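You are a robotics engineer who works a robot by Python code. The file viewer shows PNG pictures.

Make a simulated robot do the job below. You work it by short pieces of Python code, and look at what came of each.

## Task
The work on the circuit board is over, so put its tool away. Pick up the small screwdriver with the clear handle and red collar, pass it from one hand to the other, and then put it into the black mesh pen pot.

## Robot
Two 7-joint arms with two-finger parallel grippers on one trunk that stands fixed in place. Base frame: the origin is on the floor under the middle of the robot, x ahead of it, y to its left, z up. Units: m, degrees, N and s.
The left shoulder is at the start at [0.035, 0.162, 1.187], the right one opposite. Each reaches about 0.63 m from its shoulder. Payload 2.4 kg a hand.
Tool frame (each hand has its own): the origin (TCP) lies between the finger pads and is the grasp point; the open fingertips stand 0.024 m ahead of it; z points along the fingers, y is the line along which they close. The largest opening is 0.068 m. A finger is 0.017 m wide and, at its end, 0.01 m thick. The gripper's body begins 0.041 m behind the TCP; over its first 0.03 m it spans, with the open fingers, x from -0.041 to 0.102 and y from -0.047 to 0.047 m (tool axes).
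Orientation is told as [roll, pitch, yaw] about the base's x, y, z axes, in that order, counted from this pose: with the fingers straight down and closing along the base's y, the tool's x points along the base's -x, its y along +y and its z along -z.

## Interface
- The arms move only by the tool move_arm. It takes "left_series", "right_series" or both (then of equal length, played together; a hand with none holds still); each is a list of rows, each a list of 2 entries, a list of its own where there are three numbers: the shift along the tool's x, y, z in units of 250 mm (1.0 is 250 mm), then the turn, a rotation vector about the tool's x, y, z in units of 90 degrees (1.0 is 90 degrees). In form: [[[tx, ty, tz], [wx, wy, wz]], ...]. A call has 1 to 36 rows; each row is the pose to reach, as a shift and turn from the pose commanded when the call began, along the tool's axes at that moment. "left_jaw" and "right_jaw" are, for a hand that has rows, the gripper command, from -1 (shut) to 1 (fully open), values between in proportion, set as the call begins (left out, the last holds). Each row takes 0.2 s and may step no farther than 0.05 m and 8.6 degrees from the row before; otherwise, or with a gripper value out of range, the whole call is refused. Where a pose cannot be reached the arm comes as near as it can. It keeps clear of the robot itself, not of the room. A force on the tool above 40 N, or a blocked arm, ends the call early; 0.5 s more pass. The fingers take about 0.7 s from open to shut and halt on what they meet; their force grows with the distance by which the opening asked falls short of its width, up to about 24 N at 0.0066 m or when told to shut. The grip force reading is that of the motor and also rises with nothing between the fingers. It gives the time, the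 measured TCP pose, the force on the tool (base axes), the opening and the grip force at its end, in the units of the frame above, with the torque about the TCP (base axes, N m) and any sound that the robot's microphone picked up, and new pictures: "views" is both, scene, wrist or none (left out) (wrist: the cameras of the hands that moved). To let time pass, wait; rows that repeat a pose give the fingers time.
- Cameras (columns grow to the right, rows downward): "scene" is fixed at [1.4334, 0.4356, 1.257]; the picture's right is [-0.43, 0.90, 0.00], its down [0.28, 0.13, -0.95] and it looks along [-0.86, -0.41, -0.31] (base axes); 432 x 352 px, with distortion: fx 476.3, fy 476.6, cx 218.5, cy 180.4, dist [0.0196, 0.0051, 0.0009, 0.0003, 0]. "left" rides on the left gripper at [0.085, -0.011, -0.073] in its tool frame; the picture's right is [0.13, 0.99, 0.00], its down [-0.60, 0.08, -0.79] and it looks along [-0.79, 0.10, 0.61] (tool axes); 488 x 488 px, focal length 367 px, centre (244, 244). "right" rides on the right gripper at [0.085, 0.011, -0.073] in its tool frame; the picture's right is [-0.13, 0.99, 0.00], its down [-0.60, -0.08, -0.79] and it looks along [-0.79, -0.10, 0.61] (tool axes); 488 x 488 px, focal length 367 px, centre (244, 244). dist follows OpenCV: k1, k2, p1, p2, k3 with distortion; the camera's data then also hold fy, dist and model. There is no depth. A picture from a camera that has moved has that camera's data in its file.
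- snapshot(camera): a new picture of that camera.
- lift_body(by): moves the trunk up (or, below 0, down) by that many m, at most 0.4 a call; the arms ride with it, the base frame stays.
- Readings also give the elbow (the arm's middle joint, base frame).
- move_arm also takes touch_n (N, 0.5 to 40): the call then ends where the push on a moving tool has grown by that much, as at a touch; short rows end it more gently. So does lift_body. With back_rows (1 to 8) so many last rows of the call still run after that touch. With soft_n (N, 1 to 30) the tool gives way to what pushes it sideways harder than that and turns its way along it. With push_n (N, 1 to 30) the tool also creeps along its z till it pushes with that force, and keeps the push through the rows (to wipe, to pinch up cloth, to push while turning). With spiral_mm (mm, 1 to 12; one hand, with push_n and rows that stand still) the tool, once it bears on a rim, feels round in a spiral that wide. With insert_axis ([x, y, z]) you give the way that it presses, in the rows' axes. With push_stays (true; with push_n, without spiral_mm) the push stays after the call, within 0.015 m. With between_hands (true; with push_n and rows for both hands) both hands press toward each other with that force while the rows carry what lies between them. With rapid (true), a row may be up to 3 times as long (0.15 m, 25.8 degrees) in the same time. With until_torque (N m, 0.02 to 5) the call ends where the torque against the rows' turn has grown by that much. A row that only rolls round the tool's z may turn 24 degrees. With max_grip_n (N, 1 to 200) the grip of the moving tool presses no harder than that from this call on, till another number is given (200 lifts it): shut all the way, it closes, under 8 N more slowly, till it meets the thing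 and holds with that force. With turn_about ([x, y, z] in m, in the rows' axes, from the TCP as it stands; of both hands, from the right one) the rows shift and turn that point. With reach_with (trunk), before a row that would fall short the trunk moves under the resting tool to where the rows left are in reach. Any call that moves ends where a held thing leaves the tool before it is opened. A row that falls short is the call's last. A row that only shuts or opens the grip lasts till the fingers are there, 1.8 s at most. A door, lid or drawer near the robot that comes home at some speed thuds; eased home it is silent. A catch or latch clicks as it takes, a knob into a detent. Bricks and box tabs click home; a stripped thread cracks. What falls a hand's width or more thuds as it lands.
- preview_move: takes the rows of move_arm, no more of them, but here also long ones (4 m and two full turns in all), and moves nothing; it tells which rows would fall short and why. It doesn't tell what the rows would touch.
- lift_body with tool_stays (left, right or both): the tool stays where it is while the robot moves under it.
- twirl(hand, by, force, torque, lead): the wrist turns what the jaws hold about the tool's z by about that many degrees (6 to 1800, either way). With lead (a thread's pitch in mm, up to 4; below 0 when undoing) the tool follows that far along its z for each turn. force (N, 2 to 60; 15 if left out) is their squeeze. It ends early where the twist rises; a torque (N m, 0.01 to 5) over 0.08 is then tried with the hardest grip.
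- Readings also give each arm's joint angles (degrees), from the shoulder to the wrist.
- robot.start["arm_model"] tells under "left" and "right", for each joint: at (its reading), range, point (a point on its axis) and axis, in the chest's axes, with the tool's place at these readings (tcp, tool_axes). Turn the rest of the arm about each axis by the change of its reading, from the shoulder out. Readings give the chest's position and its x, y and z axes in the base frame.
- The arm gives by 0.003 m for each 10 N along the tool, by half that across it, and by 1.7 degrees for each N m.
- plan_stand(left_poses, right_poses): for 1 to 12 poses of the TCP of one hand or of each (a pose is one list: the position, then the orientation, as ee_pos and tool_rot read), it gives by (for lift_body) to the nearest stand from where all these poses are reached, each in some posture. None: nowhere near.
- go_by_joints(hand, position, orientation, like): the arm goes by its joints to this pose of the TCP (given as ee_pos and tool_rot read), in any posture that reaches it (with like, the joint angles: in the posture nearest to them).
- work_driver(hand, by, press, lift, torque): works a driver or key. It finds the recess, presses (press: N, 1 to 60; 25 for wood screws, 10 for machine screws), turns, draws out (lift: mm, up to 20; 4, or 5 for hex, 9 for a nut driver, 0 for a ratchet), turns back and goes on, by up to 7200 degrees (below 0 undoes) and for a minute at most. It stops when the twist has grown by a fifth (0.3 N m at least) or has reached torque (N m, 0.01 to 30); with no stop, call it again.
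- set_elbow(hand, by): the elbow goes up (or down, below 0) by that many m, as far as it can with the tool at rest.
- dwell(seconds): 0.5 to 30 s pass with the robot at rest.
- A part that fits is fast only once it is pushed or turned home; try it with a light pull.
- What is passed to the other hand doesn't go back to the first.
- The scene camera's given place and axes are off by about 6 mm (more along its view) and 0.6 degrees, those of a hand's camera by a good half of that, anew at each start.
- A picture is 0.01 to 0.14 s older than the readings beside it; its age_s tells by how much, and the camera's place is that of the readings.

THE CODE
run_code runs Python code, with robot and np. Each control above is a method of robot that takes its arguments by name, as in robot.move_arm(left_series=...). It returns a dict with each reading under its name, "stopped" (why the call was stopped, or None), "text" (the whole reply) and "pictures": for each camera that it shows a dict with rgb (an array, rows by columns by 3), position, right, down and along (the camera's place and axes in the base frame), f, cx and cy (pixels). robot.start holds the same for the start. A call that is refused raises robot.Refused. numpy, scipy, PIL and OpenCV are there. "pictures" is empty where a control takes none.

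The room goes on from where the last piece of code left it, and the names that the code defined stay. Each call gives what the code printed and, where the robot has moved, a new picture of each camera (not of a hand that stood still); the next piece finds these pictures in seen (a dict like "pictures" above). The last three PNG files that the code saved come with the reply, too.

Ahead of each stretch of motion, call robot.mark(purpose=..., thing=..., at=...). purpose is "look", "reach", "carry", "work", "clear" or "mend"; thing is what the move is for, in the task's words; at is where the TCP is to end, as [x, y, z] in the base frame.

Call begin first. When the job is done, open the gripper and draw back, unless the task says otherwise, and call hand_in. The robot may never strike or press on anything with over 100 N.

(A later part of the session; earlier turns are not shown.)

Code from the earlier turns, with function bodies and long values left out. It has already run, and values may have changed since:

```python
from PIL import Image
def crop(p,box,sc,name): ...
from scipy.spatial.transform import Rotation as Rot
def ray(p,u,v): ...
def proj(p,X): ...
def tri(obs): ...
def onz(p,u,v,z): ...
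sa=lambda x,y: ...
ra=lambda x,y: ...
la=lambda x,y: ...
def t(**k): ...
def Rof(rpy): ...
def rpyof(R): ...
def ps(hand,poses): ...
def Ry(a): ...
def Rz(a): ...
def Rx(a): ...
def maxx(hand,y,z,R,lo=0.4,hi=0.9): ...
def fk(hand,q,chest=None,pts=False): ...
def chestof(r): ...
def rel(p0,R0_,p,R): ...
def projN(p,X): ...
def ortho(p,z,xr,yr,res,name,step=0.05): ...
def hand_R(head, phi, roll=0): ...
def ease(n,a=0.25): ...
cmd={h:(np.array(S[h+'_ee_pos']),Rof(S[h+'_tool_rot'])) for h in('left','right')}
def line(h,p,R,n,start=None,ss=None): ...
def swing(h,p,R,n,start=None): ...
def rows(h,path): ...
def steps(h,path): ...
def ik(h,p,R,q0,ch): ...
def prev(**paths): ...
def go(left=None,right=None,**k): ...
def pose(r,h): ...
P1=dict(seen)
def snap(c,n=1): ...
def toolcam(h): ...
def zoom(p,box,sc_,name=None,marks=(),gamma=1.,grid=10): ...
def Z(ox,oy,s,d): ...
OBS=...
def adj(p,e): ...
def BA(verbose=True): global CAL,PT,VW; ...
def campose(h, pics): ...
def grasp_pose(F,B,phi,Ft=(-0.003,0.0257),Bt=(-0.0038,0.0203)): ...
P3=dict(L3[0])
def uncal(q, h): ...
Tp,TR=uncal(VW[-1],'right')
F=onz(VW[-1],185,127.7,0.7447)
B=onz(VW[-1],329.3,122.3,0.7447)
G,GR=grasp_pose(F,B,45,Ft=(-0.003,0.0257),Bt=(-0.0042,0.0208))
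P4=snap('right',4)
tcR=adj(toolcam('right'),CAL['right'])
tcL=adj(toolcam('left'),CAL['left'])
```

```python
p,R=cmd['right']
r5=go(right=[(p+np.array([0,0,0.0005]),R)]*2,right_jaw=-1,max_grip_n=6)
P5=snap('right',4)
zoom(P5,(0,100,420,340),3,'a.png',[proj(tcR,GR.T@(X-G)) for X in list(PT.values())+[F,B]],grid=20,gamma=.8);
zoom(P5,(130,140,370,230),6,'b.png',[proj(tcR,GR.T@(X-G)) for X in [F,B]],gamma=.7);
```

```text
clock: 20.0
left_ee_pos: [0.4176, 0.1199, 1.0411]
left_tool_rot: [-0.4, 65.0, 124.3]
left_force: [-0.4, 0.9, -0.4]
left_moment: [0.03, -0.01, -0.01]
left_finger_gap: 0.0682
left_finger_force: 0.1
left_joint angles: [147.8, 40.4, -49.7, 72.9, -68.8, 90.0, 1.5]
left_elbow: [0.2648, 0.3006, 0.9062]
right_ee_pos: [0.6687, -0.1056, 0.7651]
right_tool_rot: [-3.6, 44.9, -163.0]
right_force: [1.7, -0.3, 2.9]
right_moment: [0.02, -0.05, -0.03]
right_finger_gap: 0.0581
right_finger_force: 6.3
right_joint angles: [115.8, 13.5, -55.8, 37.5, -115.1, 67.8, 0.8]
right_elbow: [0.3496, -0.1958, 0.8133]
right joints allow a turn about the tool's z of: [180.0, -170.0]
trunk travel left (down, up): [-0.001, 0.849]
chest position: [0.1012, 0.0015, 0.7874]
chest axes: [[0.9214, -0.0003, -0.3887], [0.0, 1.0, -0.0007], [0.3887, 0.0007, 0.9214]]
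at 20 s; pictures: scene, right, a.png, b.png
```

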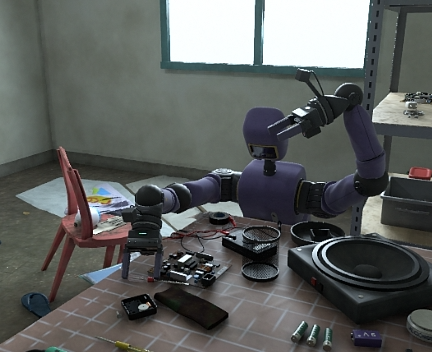

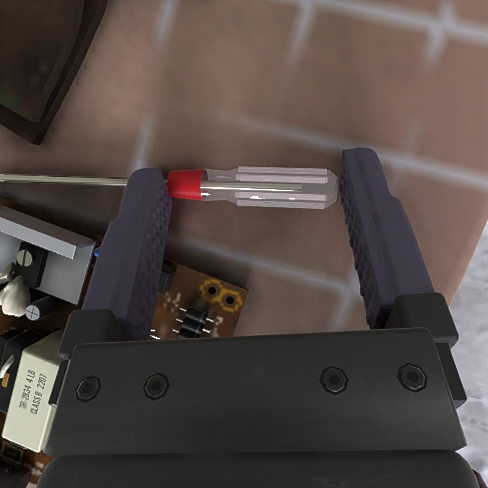

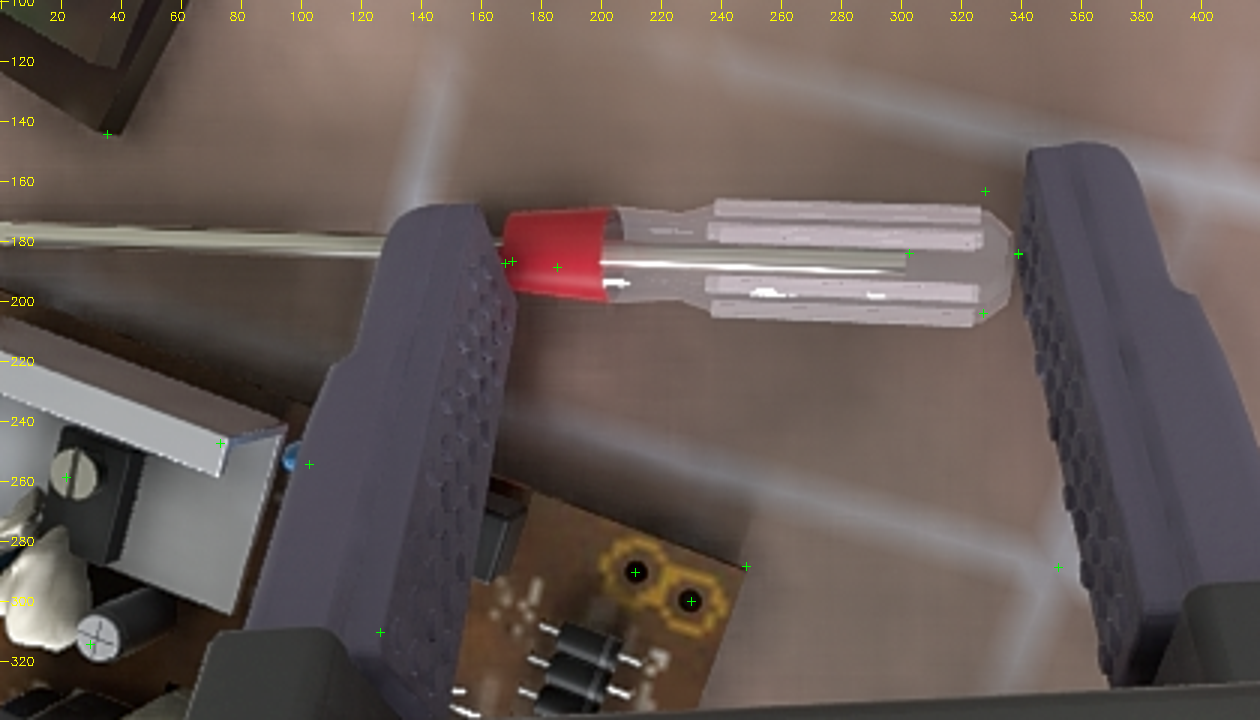

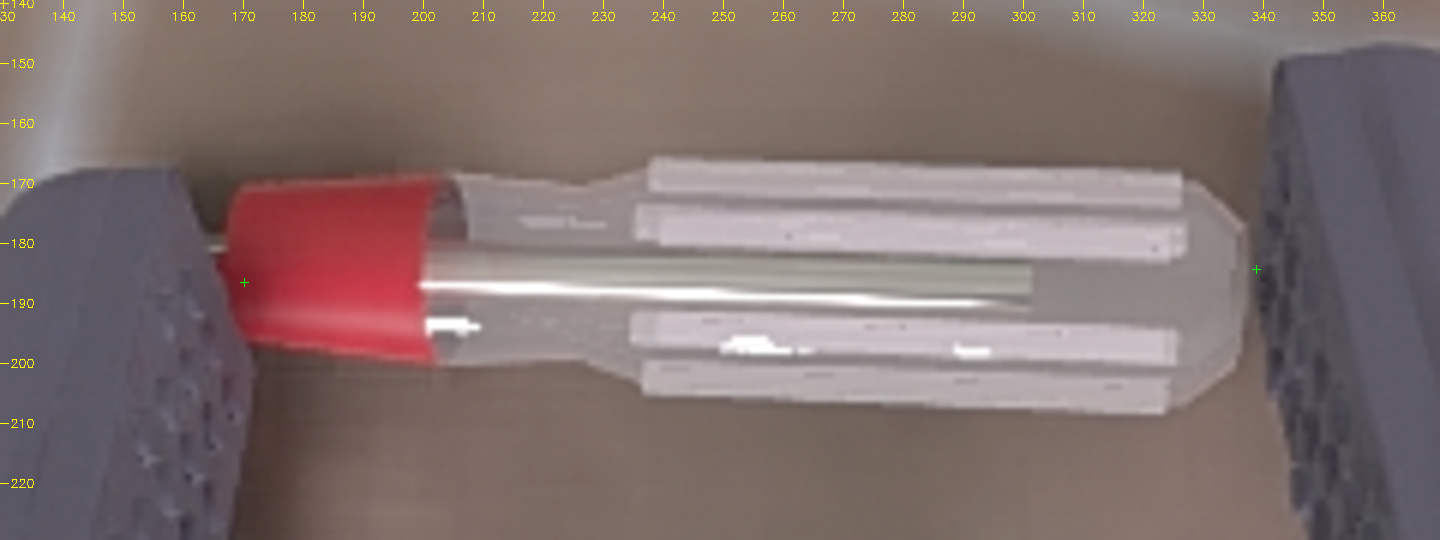

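```python
def redblob(p):
    im=p['rgb'].astype(int);m=(im[...,0]>1.8*im[...,1])&(im[...,0]>70);m[:150]=0;m[230:]=0;m[:,:150]=0;m[:,230:]=0
    v,u=np.nonzero(m);return (round(u.mean(),2),round(v.mean(),2),len(u)) if len(u) else None
print(redblob(P4),redblob(P5),redblob(seen['right']))
p,R=cmd['right']
robot.mark(purpose='carry',thing='small screwdriver with the clear handle and red collar',at=[float(x) for x in p+[0,0,0.009]])
r6=go(right=line('right',p+[0,0,0.009],R,4))
P6=snap('right',4);print(redblob(P6))
Image.fromarray(np.vstack([zoom(x,(0,140,370,230),4,None,gamma=.7,grid=20) for x in(P5,P6)])).save('b.png')
```

```text
(np.float64(184.61), np.float64(187.76), 1007) (np.float64(185.11), np.float64(183.91), 998) (np.float64(185.28), np.float64(183.92), 993)
clock: 21.2
left_ee_pos: [0.4178, 0.1199, 1.0411]
left_tool_rot: [-0.3, 65.1, 124.4]
left_force: [-0.7, 0.0, 0.1]
left_moment: [0.0, 0.02, -0.01]
left_finger_gap: 0.0682
left_finger_force: 0.1
left_joint angles: [147.9, 40.5, -49.7, 72.9, -68.8, 90.0, 1.5]
left_elbow: [0.2648, 0.3006, 0.9062]
right_ee_pos: [0.6685, -0.106, 0.7732]
right_tool_rot: [-3.7, 44.7, -163.2]
right_force: [0.2, -0.4, -0.4]
right_moment: [0.01, 0.02, 0.01]
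right_finger_gap: 0.0581
right_finger_force: 6.0
right_joint angles: [117.6, 12.3, -55.6, 34.6, -114.6, 68.4, -0.5]
right_elbow: [0.3471, -0.1949, 0.8196]
right joints allow a turn about the tool's z of: [180.0, -170.0]
trunk travel left (down, up): [-0.001, 0.849]
chest position: [0.1015, 0.0014, 0.7873]
chest axes: [[0.9212, -0.0003, -0.3891], [0.0, 1.0, -0.0007], [0.3891, 0.0006, 0.9212]]
(np.float64(185.24), np.float64(184.2), 970)
at 21 s; pictures: scene, right, b.png
```

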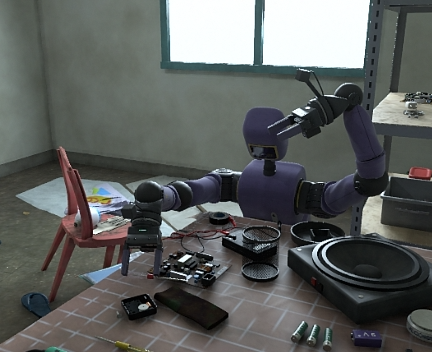

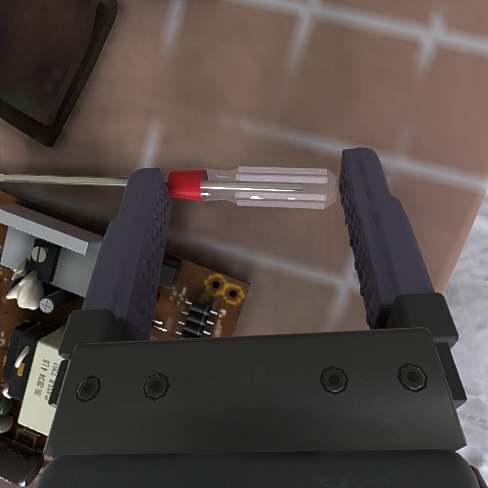

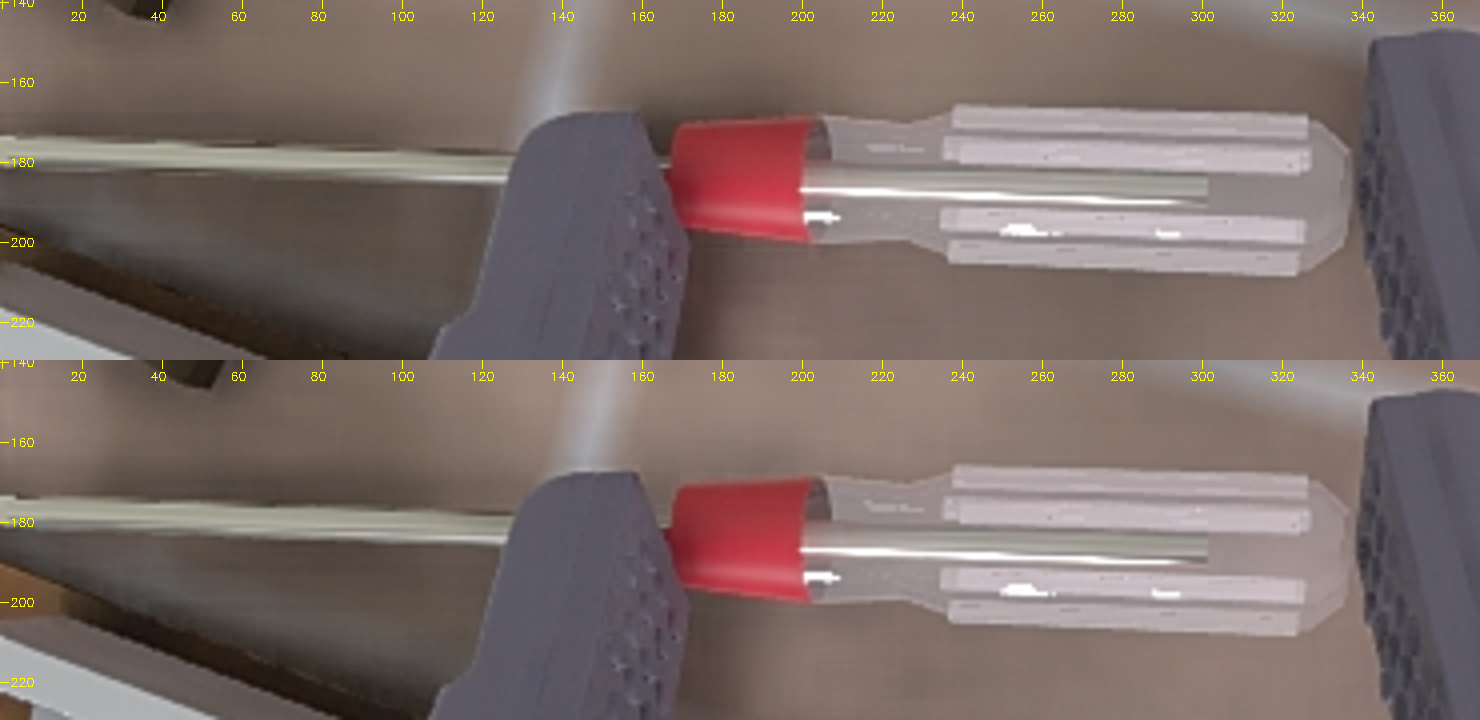

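```python
def ony(tc,u,v,y):
    o,d=ray(tc,u,v);return o+d*(y-o[1])/d[1]
Ft=ony(tcR,169.3,183.3,-0.0290);Bt=ony(tcR,337,188.3,0.0285);print('by pad planes',Ft,Bt)
Ft=GR.T@(onz(dict(tcR,position=G+GR@tcR['position'],right=GR@tcR['right'],down=GR@tcR['down'],along=GR@tcR['along']),169.3,183.3,0.7447)-G)
Bt=GR.T@(onz(dict(tcR,position=G+GR@tcR['position'],right=GR@tcR['right'],down=GR@tcR['down'],along=GR@tcR['along']),337.3,188.3,0.7447)-G)
tR=(Ft-Bt)/np.linalg.norm(Ft-Bt);print(Ft,Bt,tR)
LEN=0.135
def align(a,b):
    ax=np.cross(a,b);return Rot.from_rotvec(ax/np.linalg.norm(ax)*np.arctan2(np.linalg.norm(ax),a@b)).as_matrix()
H=np.array([0.485,-0.01,0.985])
RR=hand_R(55,90,-90);RR=align(RR@tR,np.array([0,0,-1.]))@RR
Rp=H-RR@(Bt+0.022*tR)
LR=hand_R(-55,65);Lp=H-0.013*LR[:,2];hd=Rz(-55)[:,0]
n=24
a,A=cmd['right'];w=Rot.from_matrix(A.T@RR).as_rotvec();c1=a+[-0.035,0,0.11]
def sm(x): x=np.clip(x,0,1);return x*x*(3-2*x)
ss=ease(n);rs=np.r_[np.zeros(4),ease(n-4,0.3)]
pr=[((1-s)**2*a+2*s*(1-s)*c1+s*s*Rp,A@Rot.from_rotvec(w*r).as_matrix()) for s,r in zip(ss,rs)]
cmd['left']=(np.array([0.4176,0.1198,1.041]),Rof([-0.4,65,124.3]))
pl=line('left',Lp-0.05*hd,LR,n)
print(steps('right',pr),steps('left',pl),prev(left=pl,right=pr))
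print('with final',prev(left=pl+line('left',Lp,LR,5,start=pl[-1]),right=pr+[pr[-1]]*5))
ch=chestof(r6);ch=(ch[0]+[0.006,0,-0.003],ch[1])
for h,pa in(('right',pr),('left',pl+[(Lp,LR)])):
    q=np.array(r6[h+'_joint angles'])
    for i,(p,R) in enumerate(pa):
        q,e=ik(h,p,R,q,ch)
        if i%3==2 or i==n:print(h,q.round(),round(e,1),fk(h,q,ch,True)[2][3],p+R@(Bt+LEN*tR) if h=='right' else p)
for hd_ in(-30,-55):
    qq=q
    for p,R in line('left',[0.55,0.105,0.862],hand_R(hd_,50),8,start=(Lp,LR)): qq,e=ik('left',p,R,qq,ch)
    print(qq.round(),fk('left',qq,ch,True)[2][3:6])
```

```text
by pad planes [-0.0018 -0.029   0.0262] [-0.0062  0.0285  0.0211]
[-0.0022 -0.0292  0.0265] [-0.0051  0.0283  0.02  ] [ 0.0504 -0.9922  0.1138]
(np.float64(0.020310298673328984), np.float64(8.474731892661202)) (np.float64(0.0055119798328741336), np.float64(0.02096935475643368)) every row is in reach
with final every row is in reach
right [ 118.   14.  -56.   38. -115.   70.    2.] 0.0 [ 0.3552 -0.1956  0.8163] [0.6545 0.0039 0.7633]
right [ 120.   16.  -56.   45. -115.   74.    4.] 0.0 [ 0.3521 -0.2064  0.823 ] [0.64   0.0052 0.7877]
right [ 119.   23.  -55.   62. -116.   74.    1.] 0.0 [ 0.3451 -0.2352  0.8204] [0.6073 0.0056 0.8077]
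right [ 118.   31.  -54.   80. -116.   68.  -12.] 0.0 [ 0.3338 -0.2653  0.8145] [ 0.5695 -0.0004  0.8157]
right [ 118.   36.  -52.   92. -112.   62.  -29.] 0.0 [ 0.3228 -0.2857  0.8133] [ 0.5373 -0.0082  0.8259]
right [ 119.   39.  -49.   98. -104.   57.  -52.] 0.0 [ 0.3156 -0.2955  0.8177] [ 0.5103 -0.013   0.8437]
right [121.  38. -45. 100. -95.  57. -70.] 0.0 [ 0.3147 -0.2943  0.8256] [ 0.4914 -0.0117  0.8638]
right [122.  38. -44. 100. -92.  57. -76.] 0.0 [ 0.3153 -0.292   0.8295] [ 0.485 -0.01   0.872]
left [148.  40. -50.  73. -69.  89.   2.] 0.0 [0.2708 0.3026 0.9051] [0.4189 0.1165 1.0389]
left [146.  40. -50.  76. -70.  87.   3.] 0.0 [0.2744 0.3016 0.9018] [0.4229 0.1066 1.0326]
left [145.  39. -51.  78. -71.  85.   5.] 0.0 [0.2791 0.2996 0.8979] [0.4283 0.0934 1.0242]
left [143.  39. -52.  81. -72.  82.   7.] 0.0 [0.2838 0.2969 0.8945] [0.4336 0.0802 1.0157]
left [142.  38. -53.  83. -73.  80.   8.] 0.0 [0.2886 0.2935 0.8914] [0.4389 0.067  1.0073]
left [141.  37. -54.  85. -75.  78.  10.] 0.0 [0.2934 0.2896 0.8886] [0.4442 0.0538 0.9989]
left [140.  36. -54.  86. -76.  76.  11.] 0.0 [0.297  0.2862 0.8867] [0.4482 0.0439 0.9926]
left [139.  35. -55.  86. -77.  75.  11.] 0.0 [0.2982 0.285  0.886 ] [0.4496 0.0406 0.9905]
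left [140.  26. -58.  77. -80.  72.   9.] 0.0 [0.3132 0.2482 0.8948] [ 0.4782 -0.0003  0.9905]
[130.  40. -70.  86. -94.  74.  20.] [array([0.3064, 0.2993, 0.8483]), array([0.3615, 0.2698, 0.8903]), array([0.44  , 0.1686, 0.9687])]
[125.  37. -61.  70. -77.  79. -16.] [array([0.3176, 0.2888, 0.8359]), array([0.3792, 0.2776, 0.8777]), array([0.4772, 0.2091, 0.9687])]
at 21 s; pictures: scene
```

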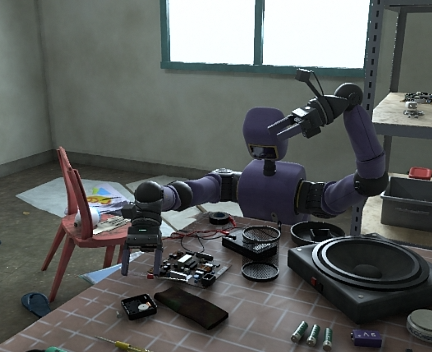

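```python
robot.mark(purpose='carry',thing='small screwdriver with the clear handle and red collar',at=[float(x) for x in Rp])
r7=go(left=pl,right=pr,left_jaw=0.06)
P7={c:snap(c,4) for c in('right','left','scene')};print(redblob(P7['right']))
for h in cmd: print(h,cmd[h][0],rpyof(cmd[h][1]),campose(h,[P7[h]])[0],rpyof(campose(h,[P7[h]])[1]))
lp,lR=cmd['left']
zoom(P7['left'],(100,0,400,260),4,'a.png',[proj(tcL,lR.T@(H+[0,0,0.022-d]-lp)) for d in(0,0.022,0.058,LEN)],gamma=.8,grid=20)
crop(P7['scene'],(150,60,330,220),6,'b.png')
```

```text
clock: 24.9
left_ee_pos: [0.4374, 0.0734, 1.0118]
left_tool_rot: [-0.2, 65.0, 125.0]
left_force: [0.1, 0.4, 0.6]
left_moment: [0.05, -0.07, -0.03]
left_finger_gap: 0.0359
left_finger_force: 0.1
left_joint angles: [142.3, 38.3, -51.8, 82.0, -72.8, 81.3, 7.2]
left_elbow: [0.2804, 0.2943, 0.8945]
right_ee_pos: [0.5837, -0.0793, 0.8938]
right_tool_rot: [59.1, 45.0, -84.7]
right_force: [1.0, 0.4, -0.1]
right_moment: [-0.02, -0.01, 0.0]
right_finger_gap: 0.0374
right_finger_force: 0.1
right_joint angles: [117.9, 33.7, -53.8, 86.2, -114.9, 65.3, -18.3]
right_elbow: [0.3231, -0.2777, 0.8173]
left joints allow a turn about the tool's z of: [180.0, -170.0]
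right joints allow a turn about the tool's z of: [220.0, -160.0]
trunk travel left (down, up): [-0.002, 0.847]
chest position: [0.1012, 0.0011, 0.7873]
chest axes: [[0.9214, -0.0001, -0.3887], [0.0, 1.0, -0.0003], [0.3887, 0.0002, 0.9214]]
stopped in row 14 (right hand): the held thing left the tool; the commanded pose is now the measured one
None
left [0.4374 0.0734 1.0118] [ -0.2  65.  125. ] [0.4369 0.0739 1.0127] [ -0.0356  64.9306 124.9949]
right [ 0.5837 -0.0793  0.8938] [ 59.1  45.  -84.7] [ 0.5839 -0.0796  0.8949] [ 59.0548  44.8997 -84.8106]
at 27 s; pictures: scene, right, left, a.png, b.png
```

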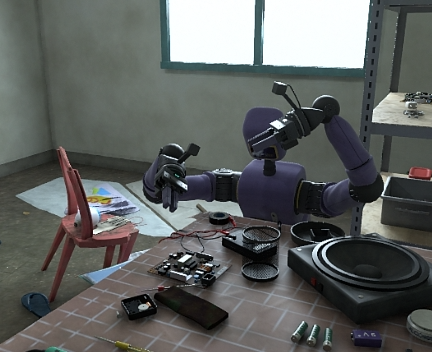

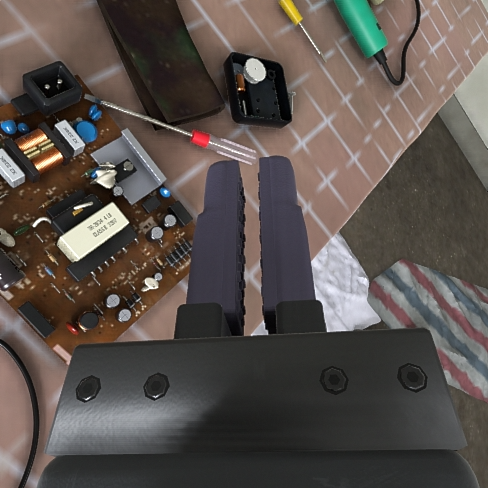

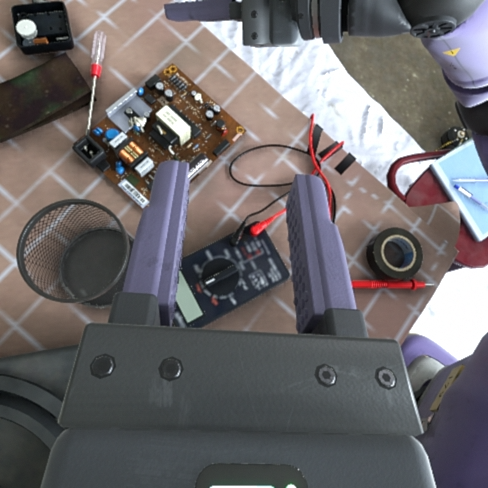

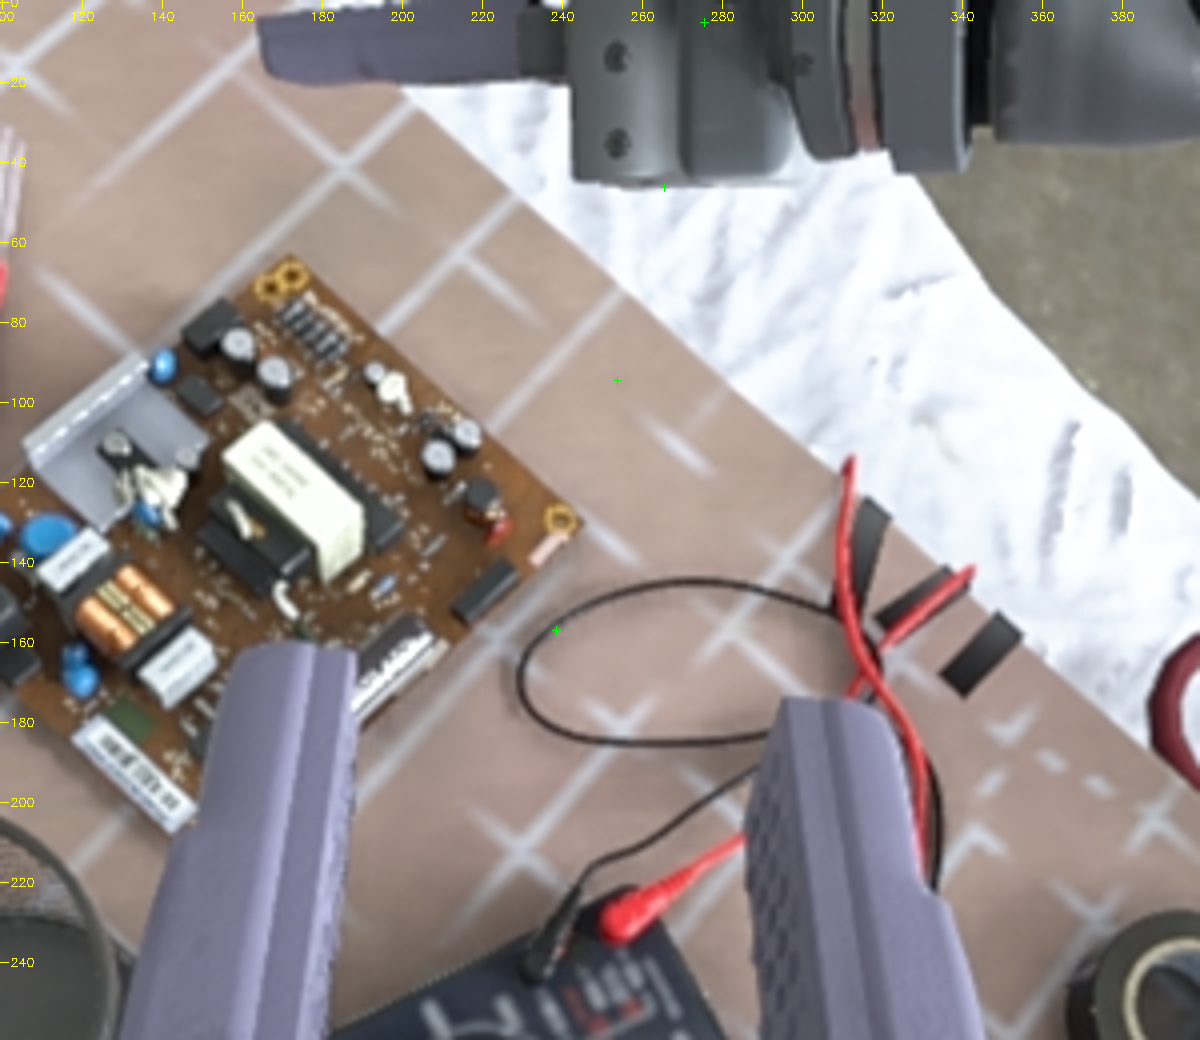

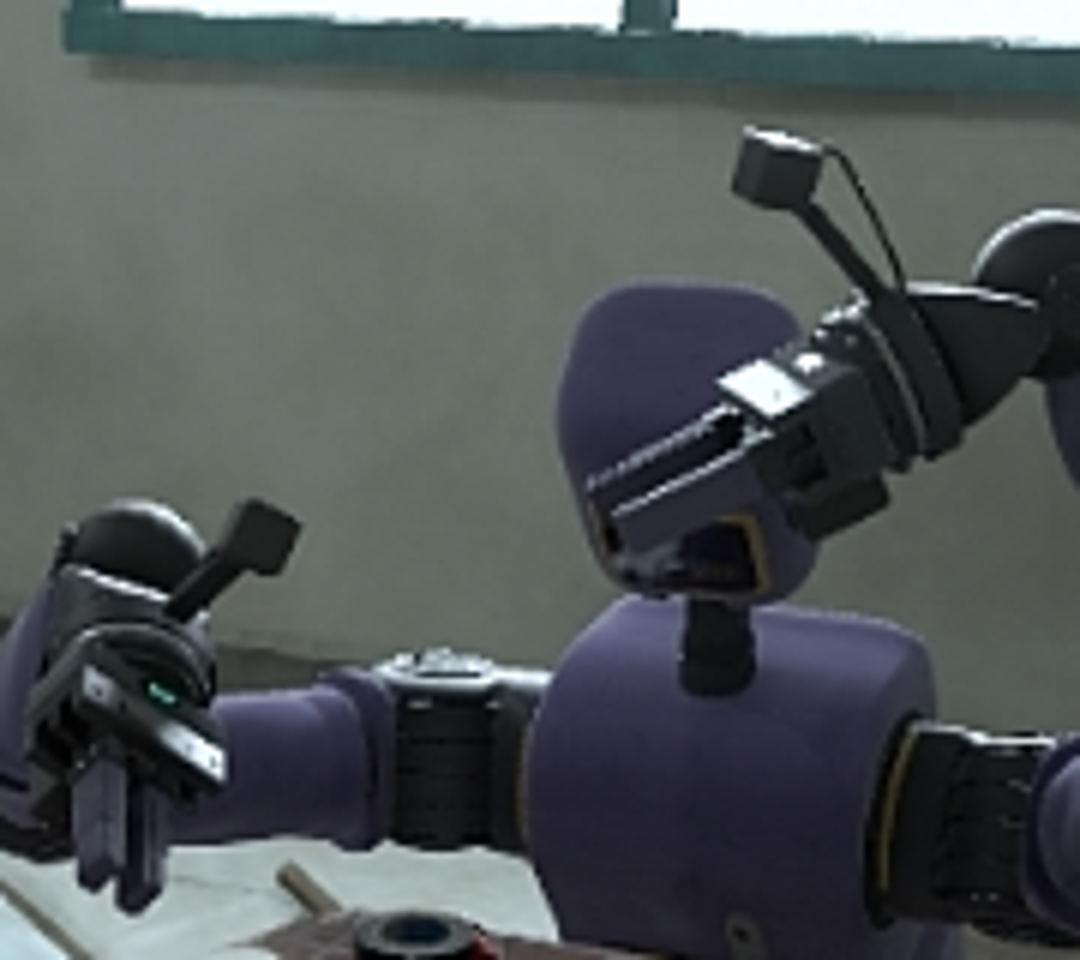

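```python
P8={c:snap(c,4) for c in('right','left','scene')}
Q={c:adj(P8[c],CAL[c]) for c in P8}
zoom(P8['right'],(40,60,280,250),6,'a.png',[proj(Q['right'],X) for X in PT.values()],gamma=.75,grid=20)
zoom(P8['left'],(40,15,190,175),7,'b.png',[proj(Q['left'],X) for X in PT.values()],gamma=.85,grid=20)
zoom(P8['scene'],(110,245,240,330),10,'c.png',[proj(Q['scene'],X) for X in PT.values()],gamma=.75,grid=20);
```

```text
at 27 s; pictures: a.png, b.png, c.png
```

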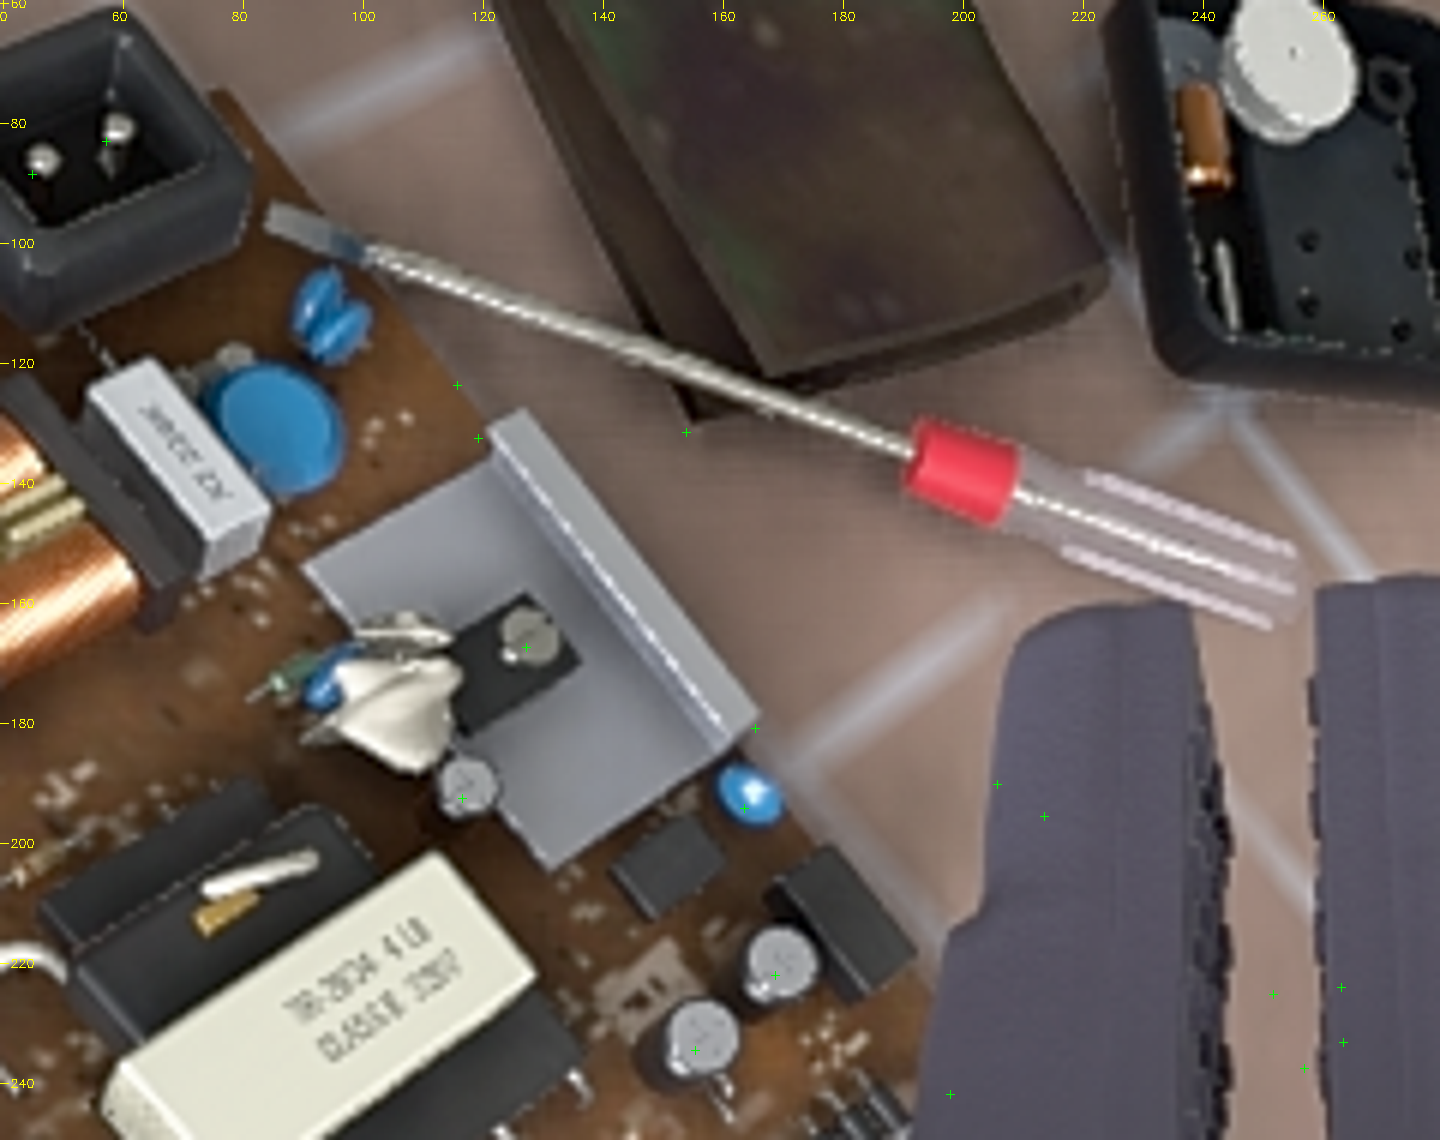

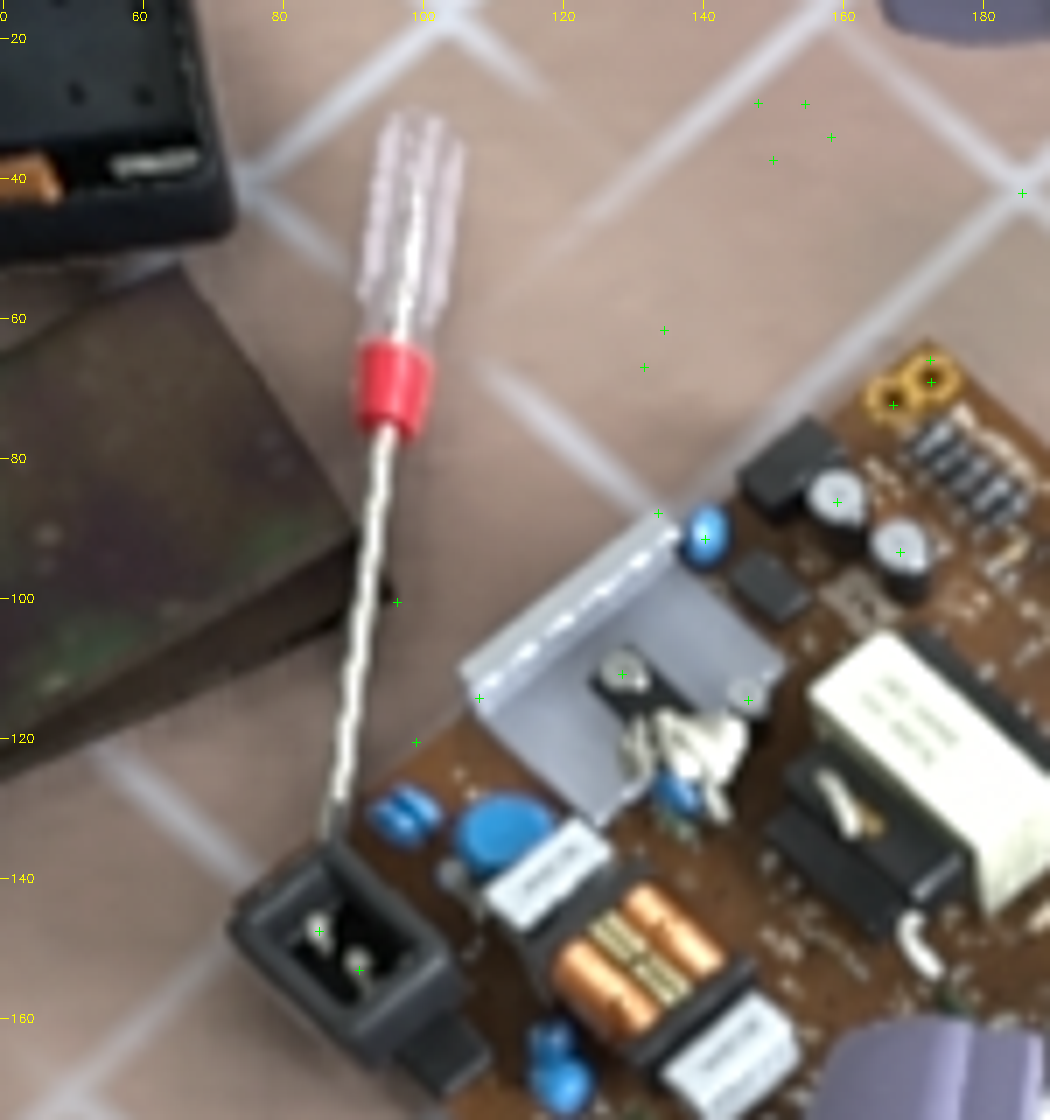

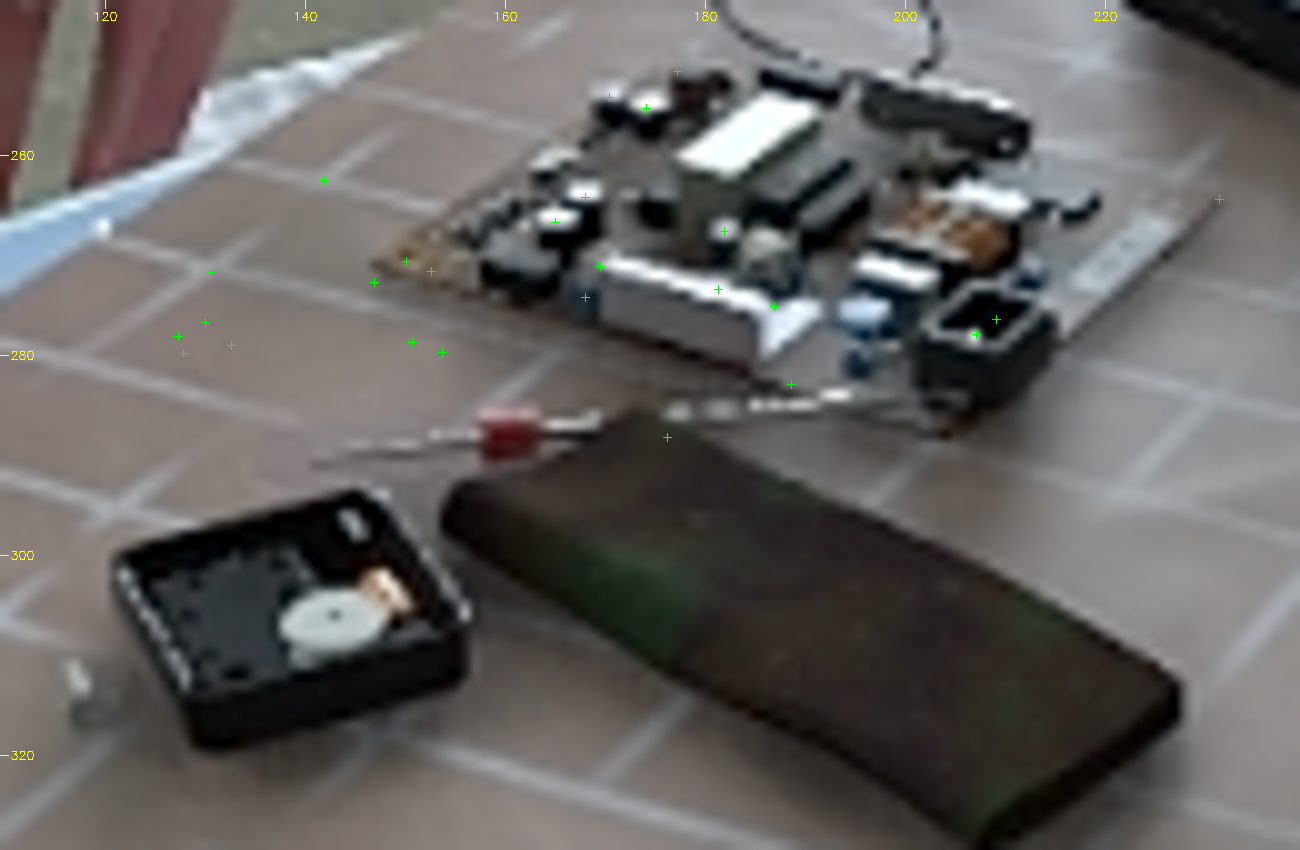

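```python
OBS.append(('right',P8['right'],Z(40,60,6,dict(p1=(42,159),p2=(117,127),stone=(694,424),hs=(763,713),hs2=(486,428),screw=(530,636),c5=(467,785),blue=(750,793),c1=(781,962),c2=(702,1037),collar2=(962,471),tip2=(268,216),face2=(912,453),inner2=(1230,570),stoneT=(773,378),stone2=(1108,262),blue2=(277,420),hs3=(526,406),tr1=(438,851),tr2=(538,973)))))
OBS.append(('left',P8['left'],Z(40,15,7,dict(p1=(357,965),p2=(318,927),stone=(397,595),hs=(658,508),hs2=(476,695),screw=(621,668),c5=(746,694),blue=(705,534),c1=(837,496),c2=(899,546),rA=(930,376),rB=(893,398),X1=(1021,184),collar2=(394,384),face2=(388,426),inner2=(415,185),stoneT=(358,535),stone2=(180,268),blue2=(505,829),hs3=(459,672),tr1=(808,692),tr2=(885,631)))))
OBS.append(('scene',P8['scene'],Z(110,245,10,dict(collar2=(509,433),stoneT=(638,405),stone2=(453,480),c1=(558,216),c2=(585,189),c4=(650,100),c5=(725,227)))))
BA()
for o,q in list(zip(OBS,VW))[-3:]: print({k:tuple((proj(q,PT[k])-o[2][k]).round(1).tolist()) for k in o[2] if k in PT and np.abs(proj(q,PT[k])-o[2][k]).max()>.6})
ortho(VW[-3],0.745,(0.55,0.82),(-0.16,0.14),0.00027,'a.png',0.02)
ortho(VW[-2],0.745,(0.55,0.82),(-0.2,0.14),0.0003,'b.png',0.02)
```

```text
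rms 0.4919622063576842 2.149008651205378 [ 0.0002  0.0006 -0.0008]
right [-0.0024 -0.0017  0.0026] [-0.1237  0.1857 -0.4416]
left [ 0.0006 -0.0029 -0.0062] [-0.0785  0.354  -0.1343]
scene [ 0.0009 -0.0003  0.0009] [0.0989 0.3138 0.3695]
X1 [ 0.6541 -0.1437  0.7399]
X2 [ 0.6084 -0.1443  0.7404]
base [0.5384 0.1192 0.7436]
blue [ 0.6433 -0.0533  0.7486]
blue2 [0.6289 0.0068 0.7532]
br [0.5365 0.0502 0.7429]
butt [ 0.6884 -0.128   0.7452]
c1 [ 0.6286 -0.0693  0.756 ]
c2 [ 0.6157 -0.0694  0.7559]
c3 [ 0.5657 -0.0926  0.7526]
c4 [ 0.5668 -0.0819  0.7529]
c5 [ 0.616  -0.0338  0.7553]
collar [ 0.6741 -0.078   0.7478]
collar2 [ 0.6972 -0.0401  0.7468]
face [ 0.6727 -0.0713  0.7463]
face2 [ 0.6925 -0.0345  0.7475]
fl [ 0.6437 -0.1075  0.7401]
hs [ 0.6459 -0.0476  0.7587]
hs2 [ 0.6445 -0.006   0.7577]
hs3 [ 0.6495 -0.0068  0.7579]
inner [ 0.6855 -0.1165  0.7441]
inner2 [ 0.7236 -0.0722  0.7434]
p1 [0.6279 0.0381 0.7563]
p2 [0.6363 0.0374 0.7565]
rA [ 0.6387 -0.1023  0.7442]
rB [ 0.6403 -0.0948  0.7442]
rC [ 0.5317 -0.094   0.7437]
rib1 [ 0.694  -0.1227  0.7451]
rib2 [ 0.681  -0.1263  0.745 ]
rim [0.539  0.1195 0.8331]
screw [ 0.6345 -0.0253  0.7524]
stone [ 0.6751 -0.0153  0.7411]
stone2 [ 0.7303 -0.0315  0.7549]
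stoneT [ 0.6825 -0.0177  0.7491]
tip [0.6533 0.0024 0.7459]
tr1 [ 0.6059 -0.0377  0.7628]
tr2 [ 0.6044 -0.0531  0.7634]
{}
{'collar2': (-0.2, 0.9), 'stoneT': (0.2, -1.1), 'stone2': (-0.1, -0.8)}
{}
at 27 s; pictures: a.png, b.png
```

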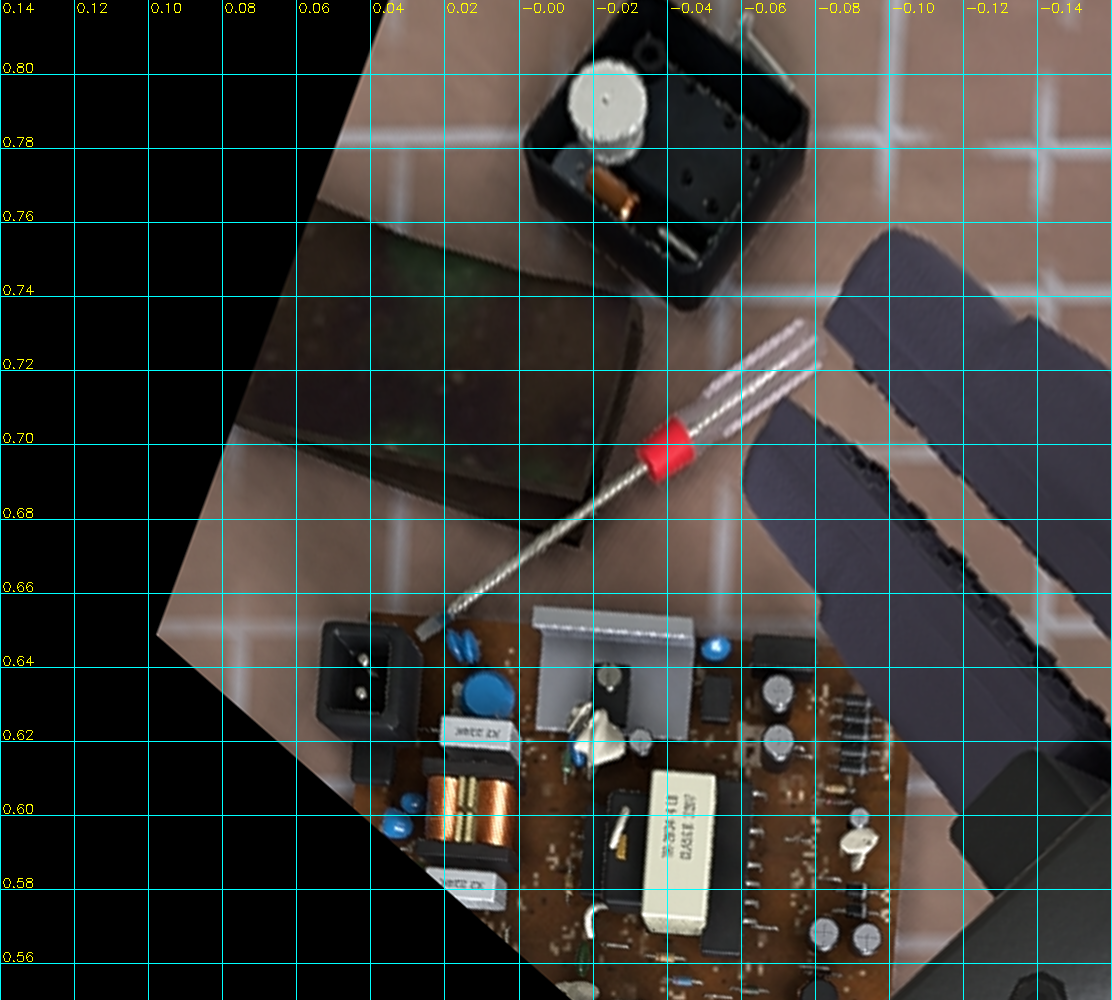

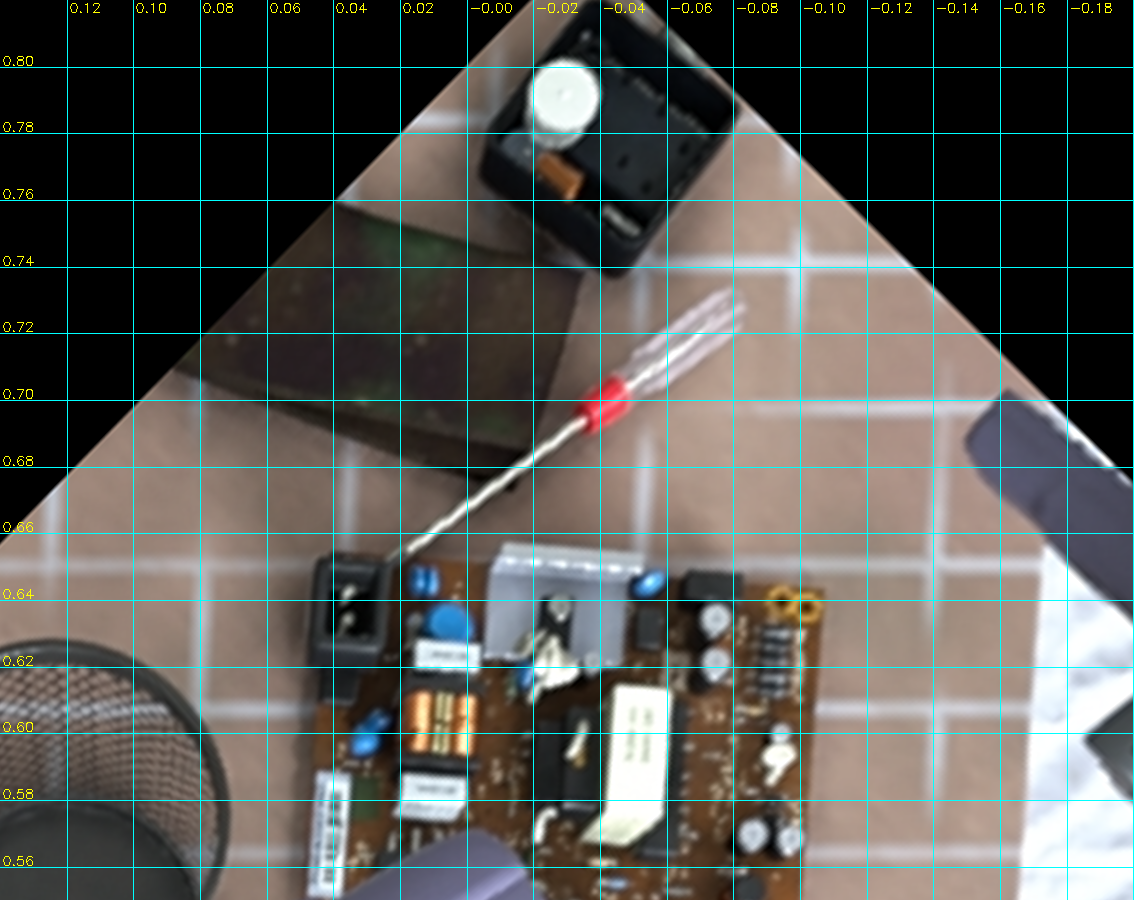

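```python
zoom(P8['right'],(0,45,180,185),8,'a.png',gamma=.6,grid=20)
zoom(P8['left'],(60,80,170,190),11,'b.png',gamma=.6,grid=20)
zoom(P1['right'],(55,0,200,130),9,'c.png',gamma=.6,grid=20);
```

```text
at 27 s; pictures: a.png, b.png, c.png
```

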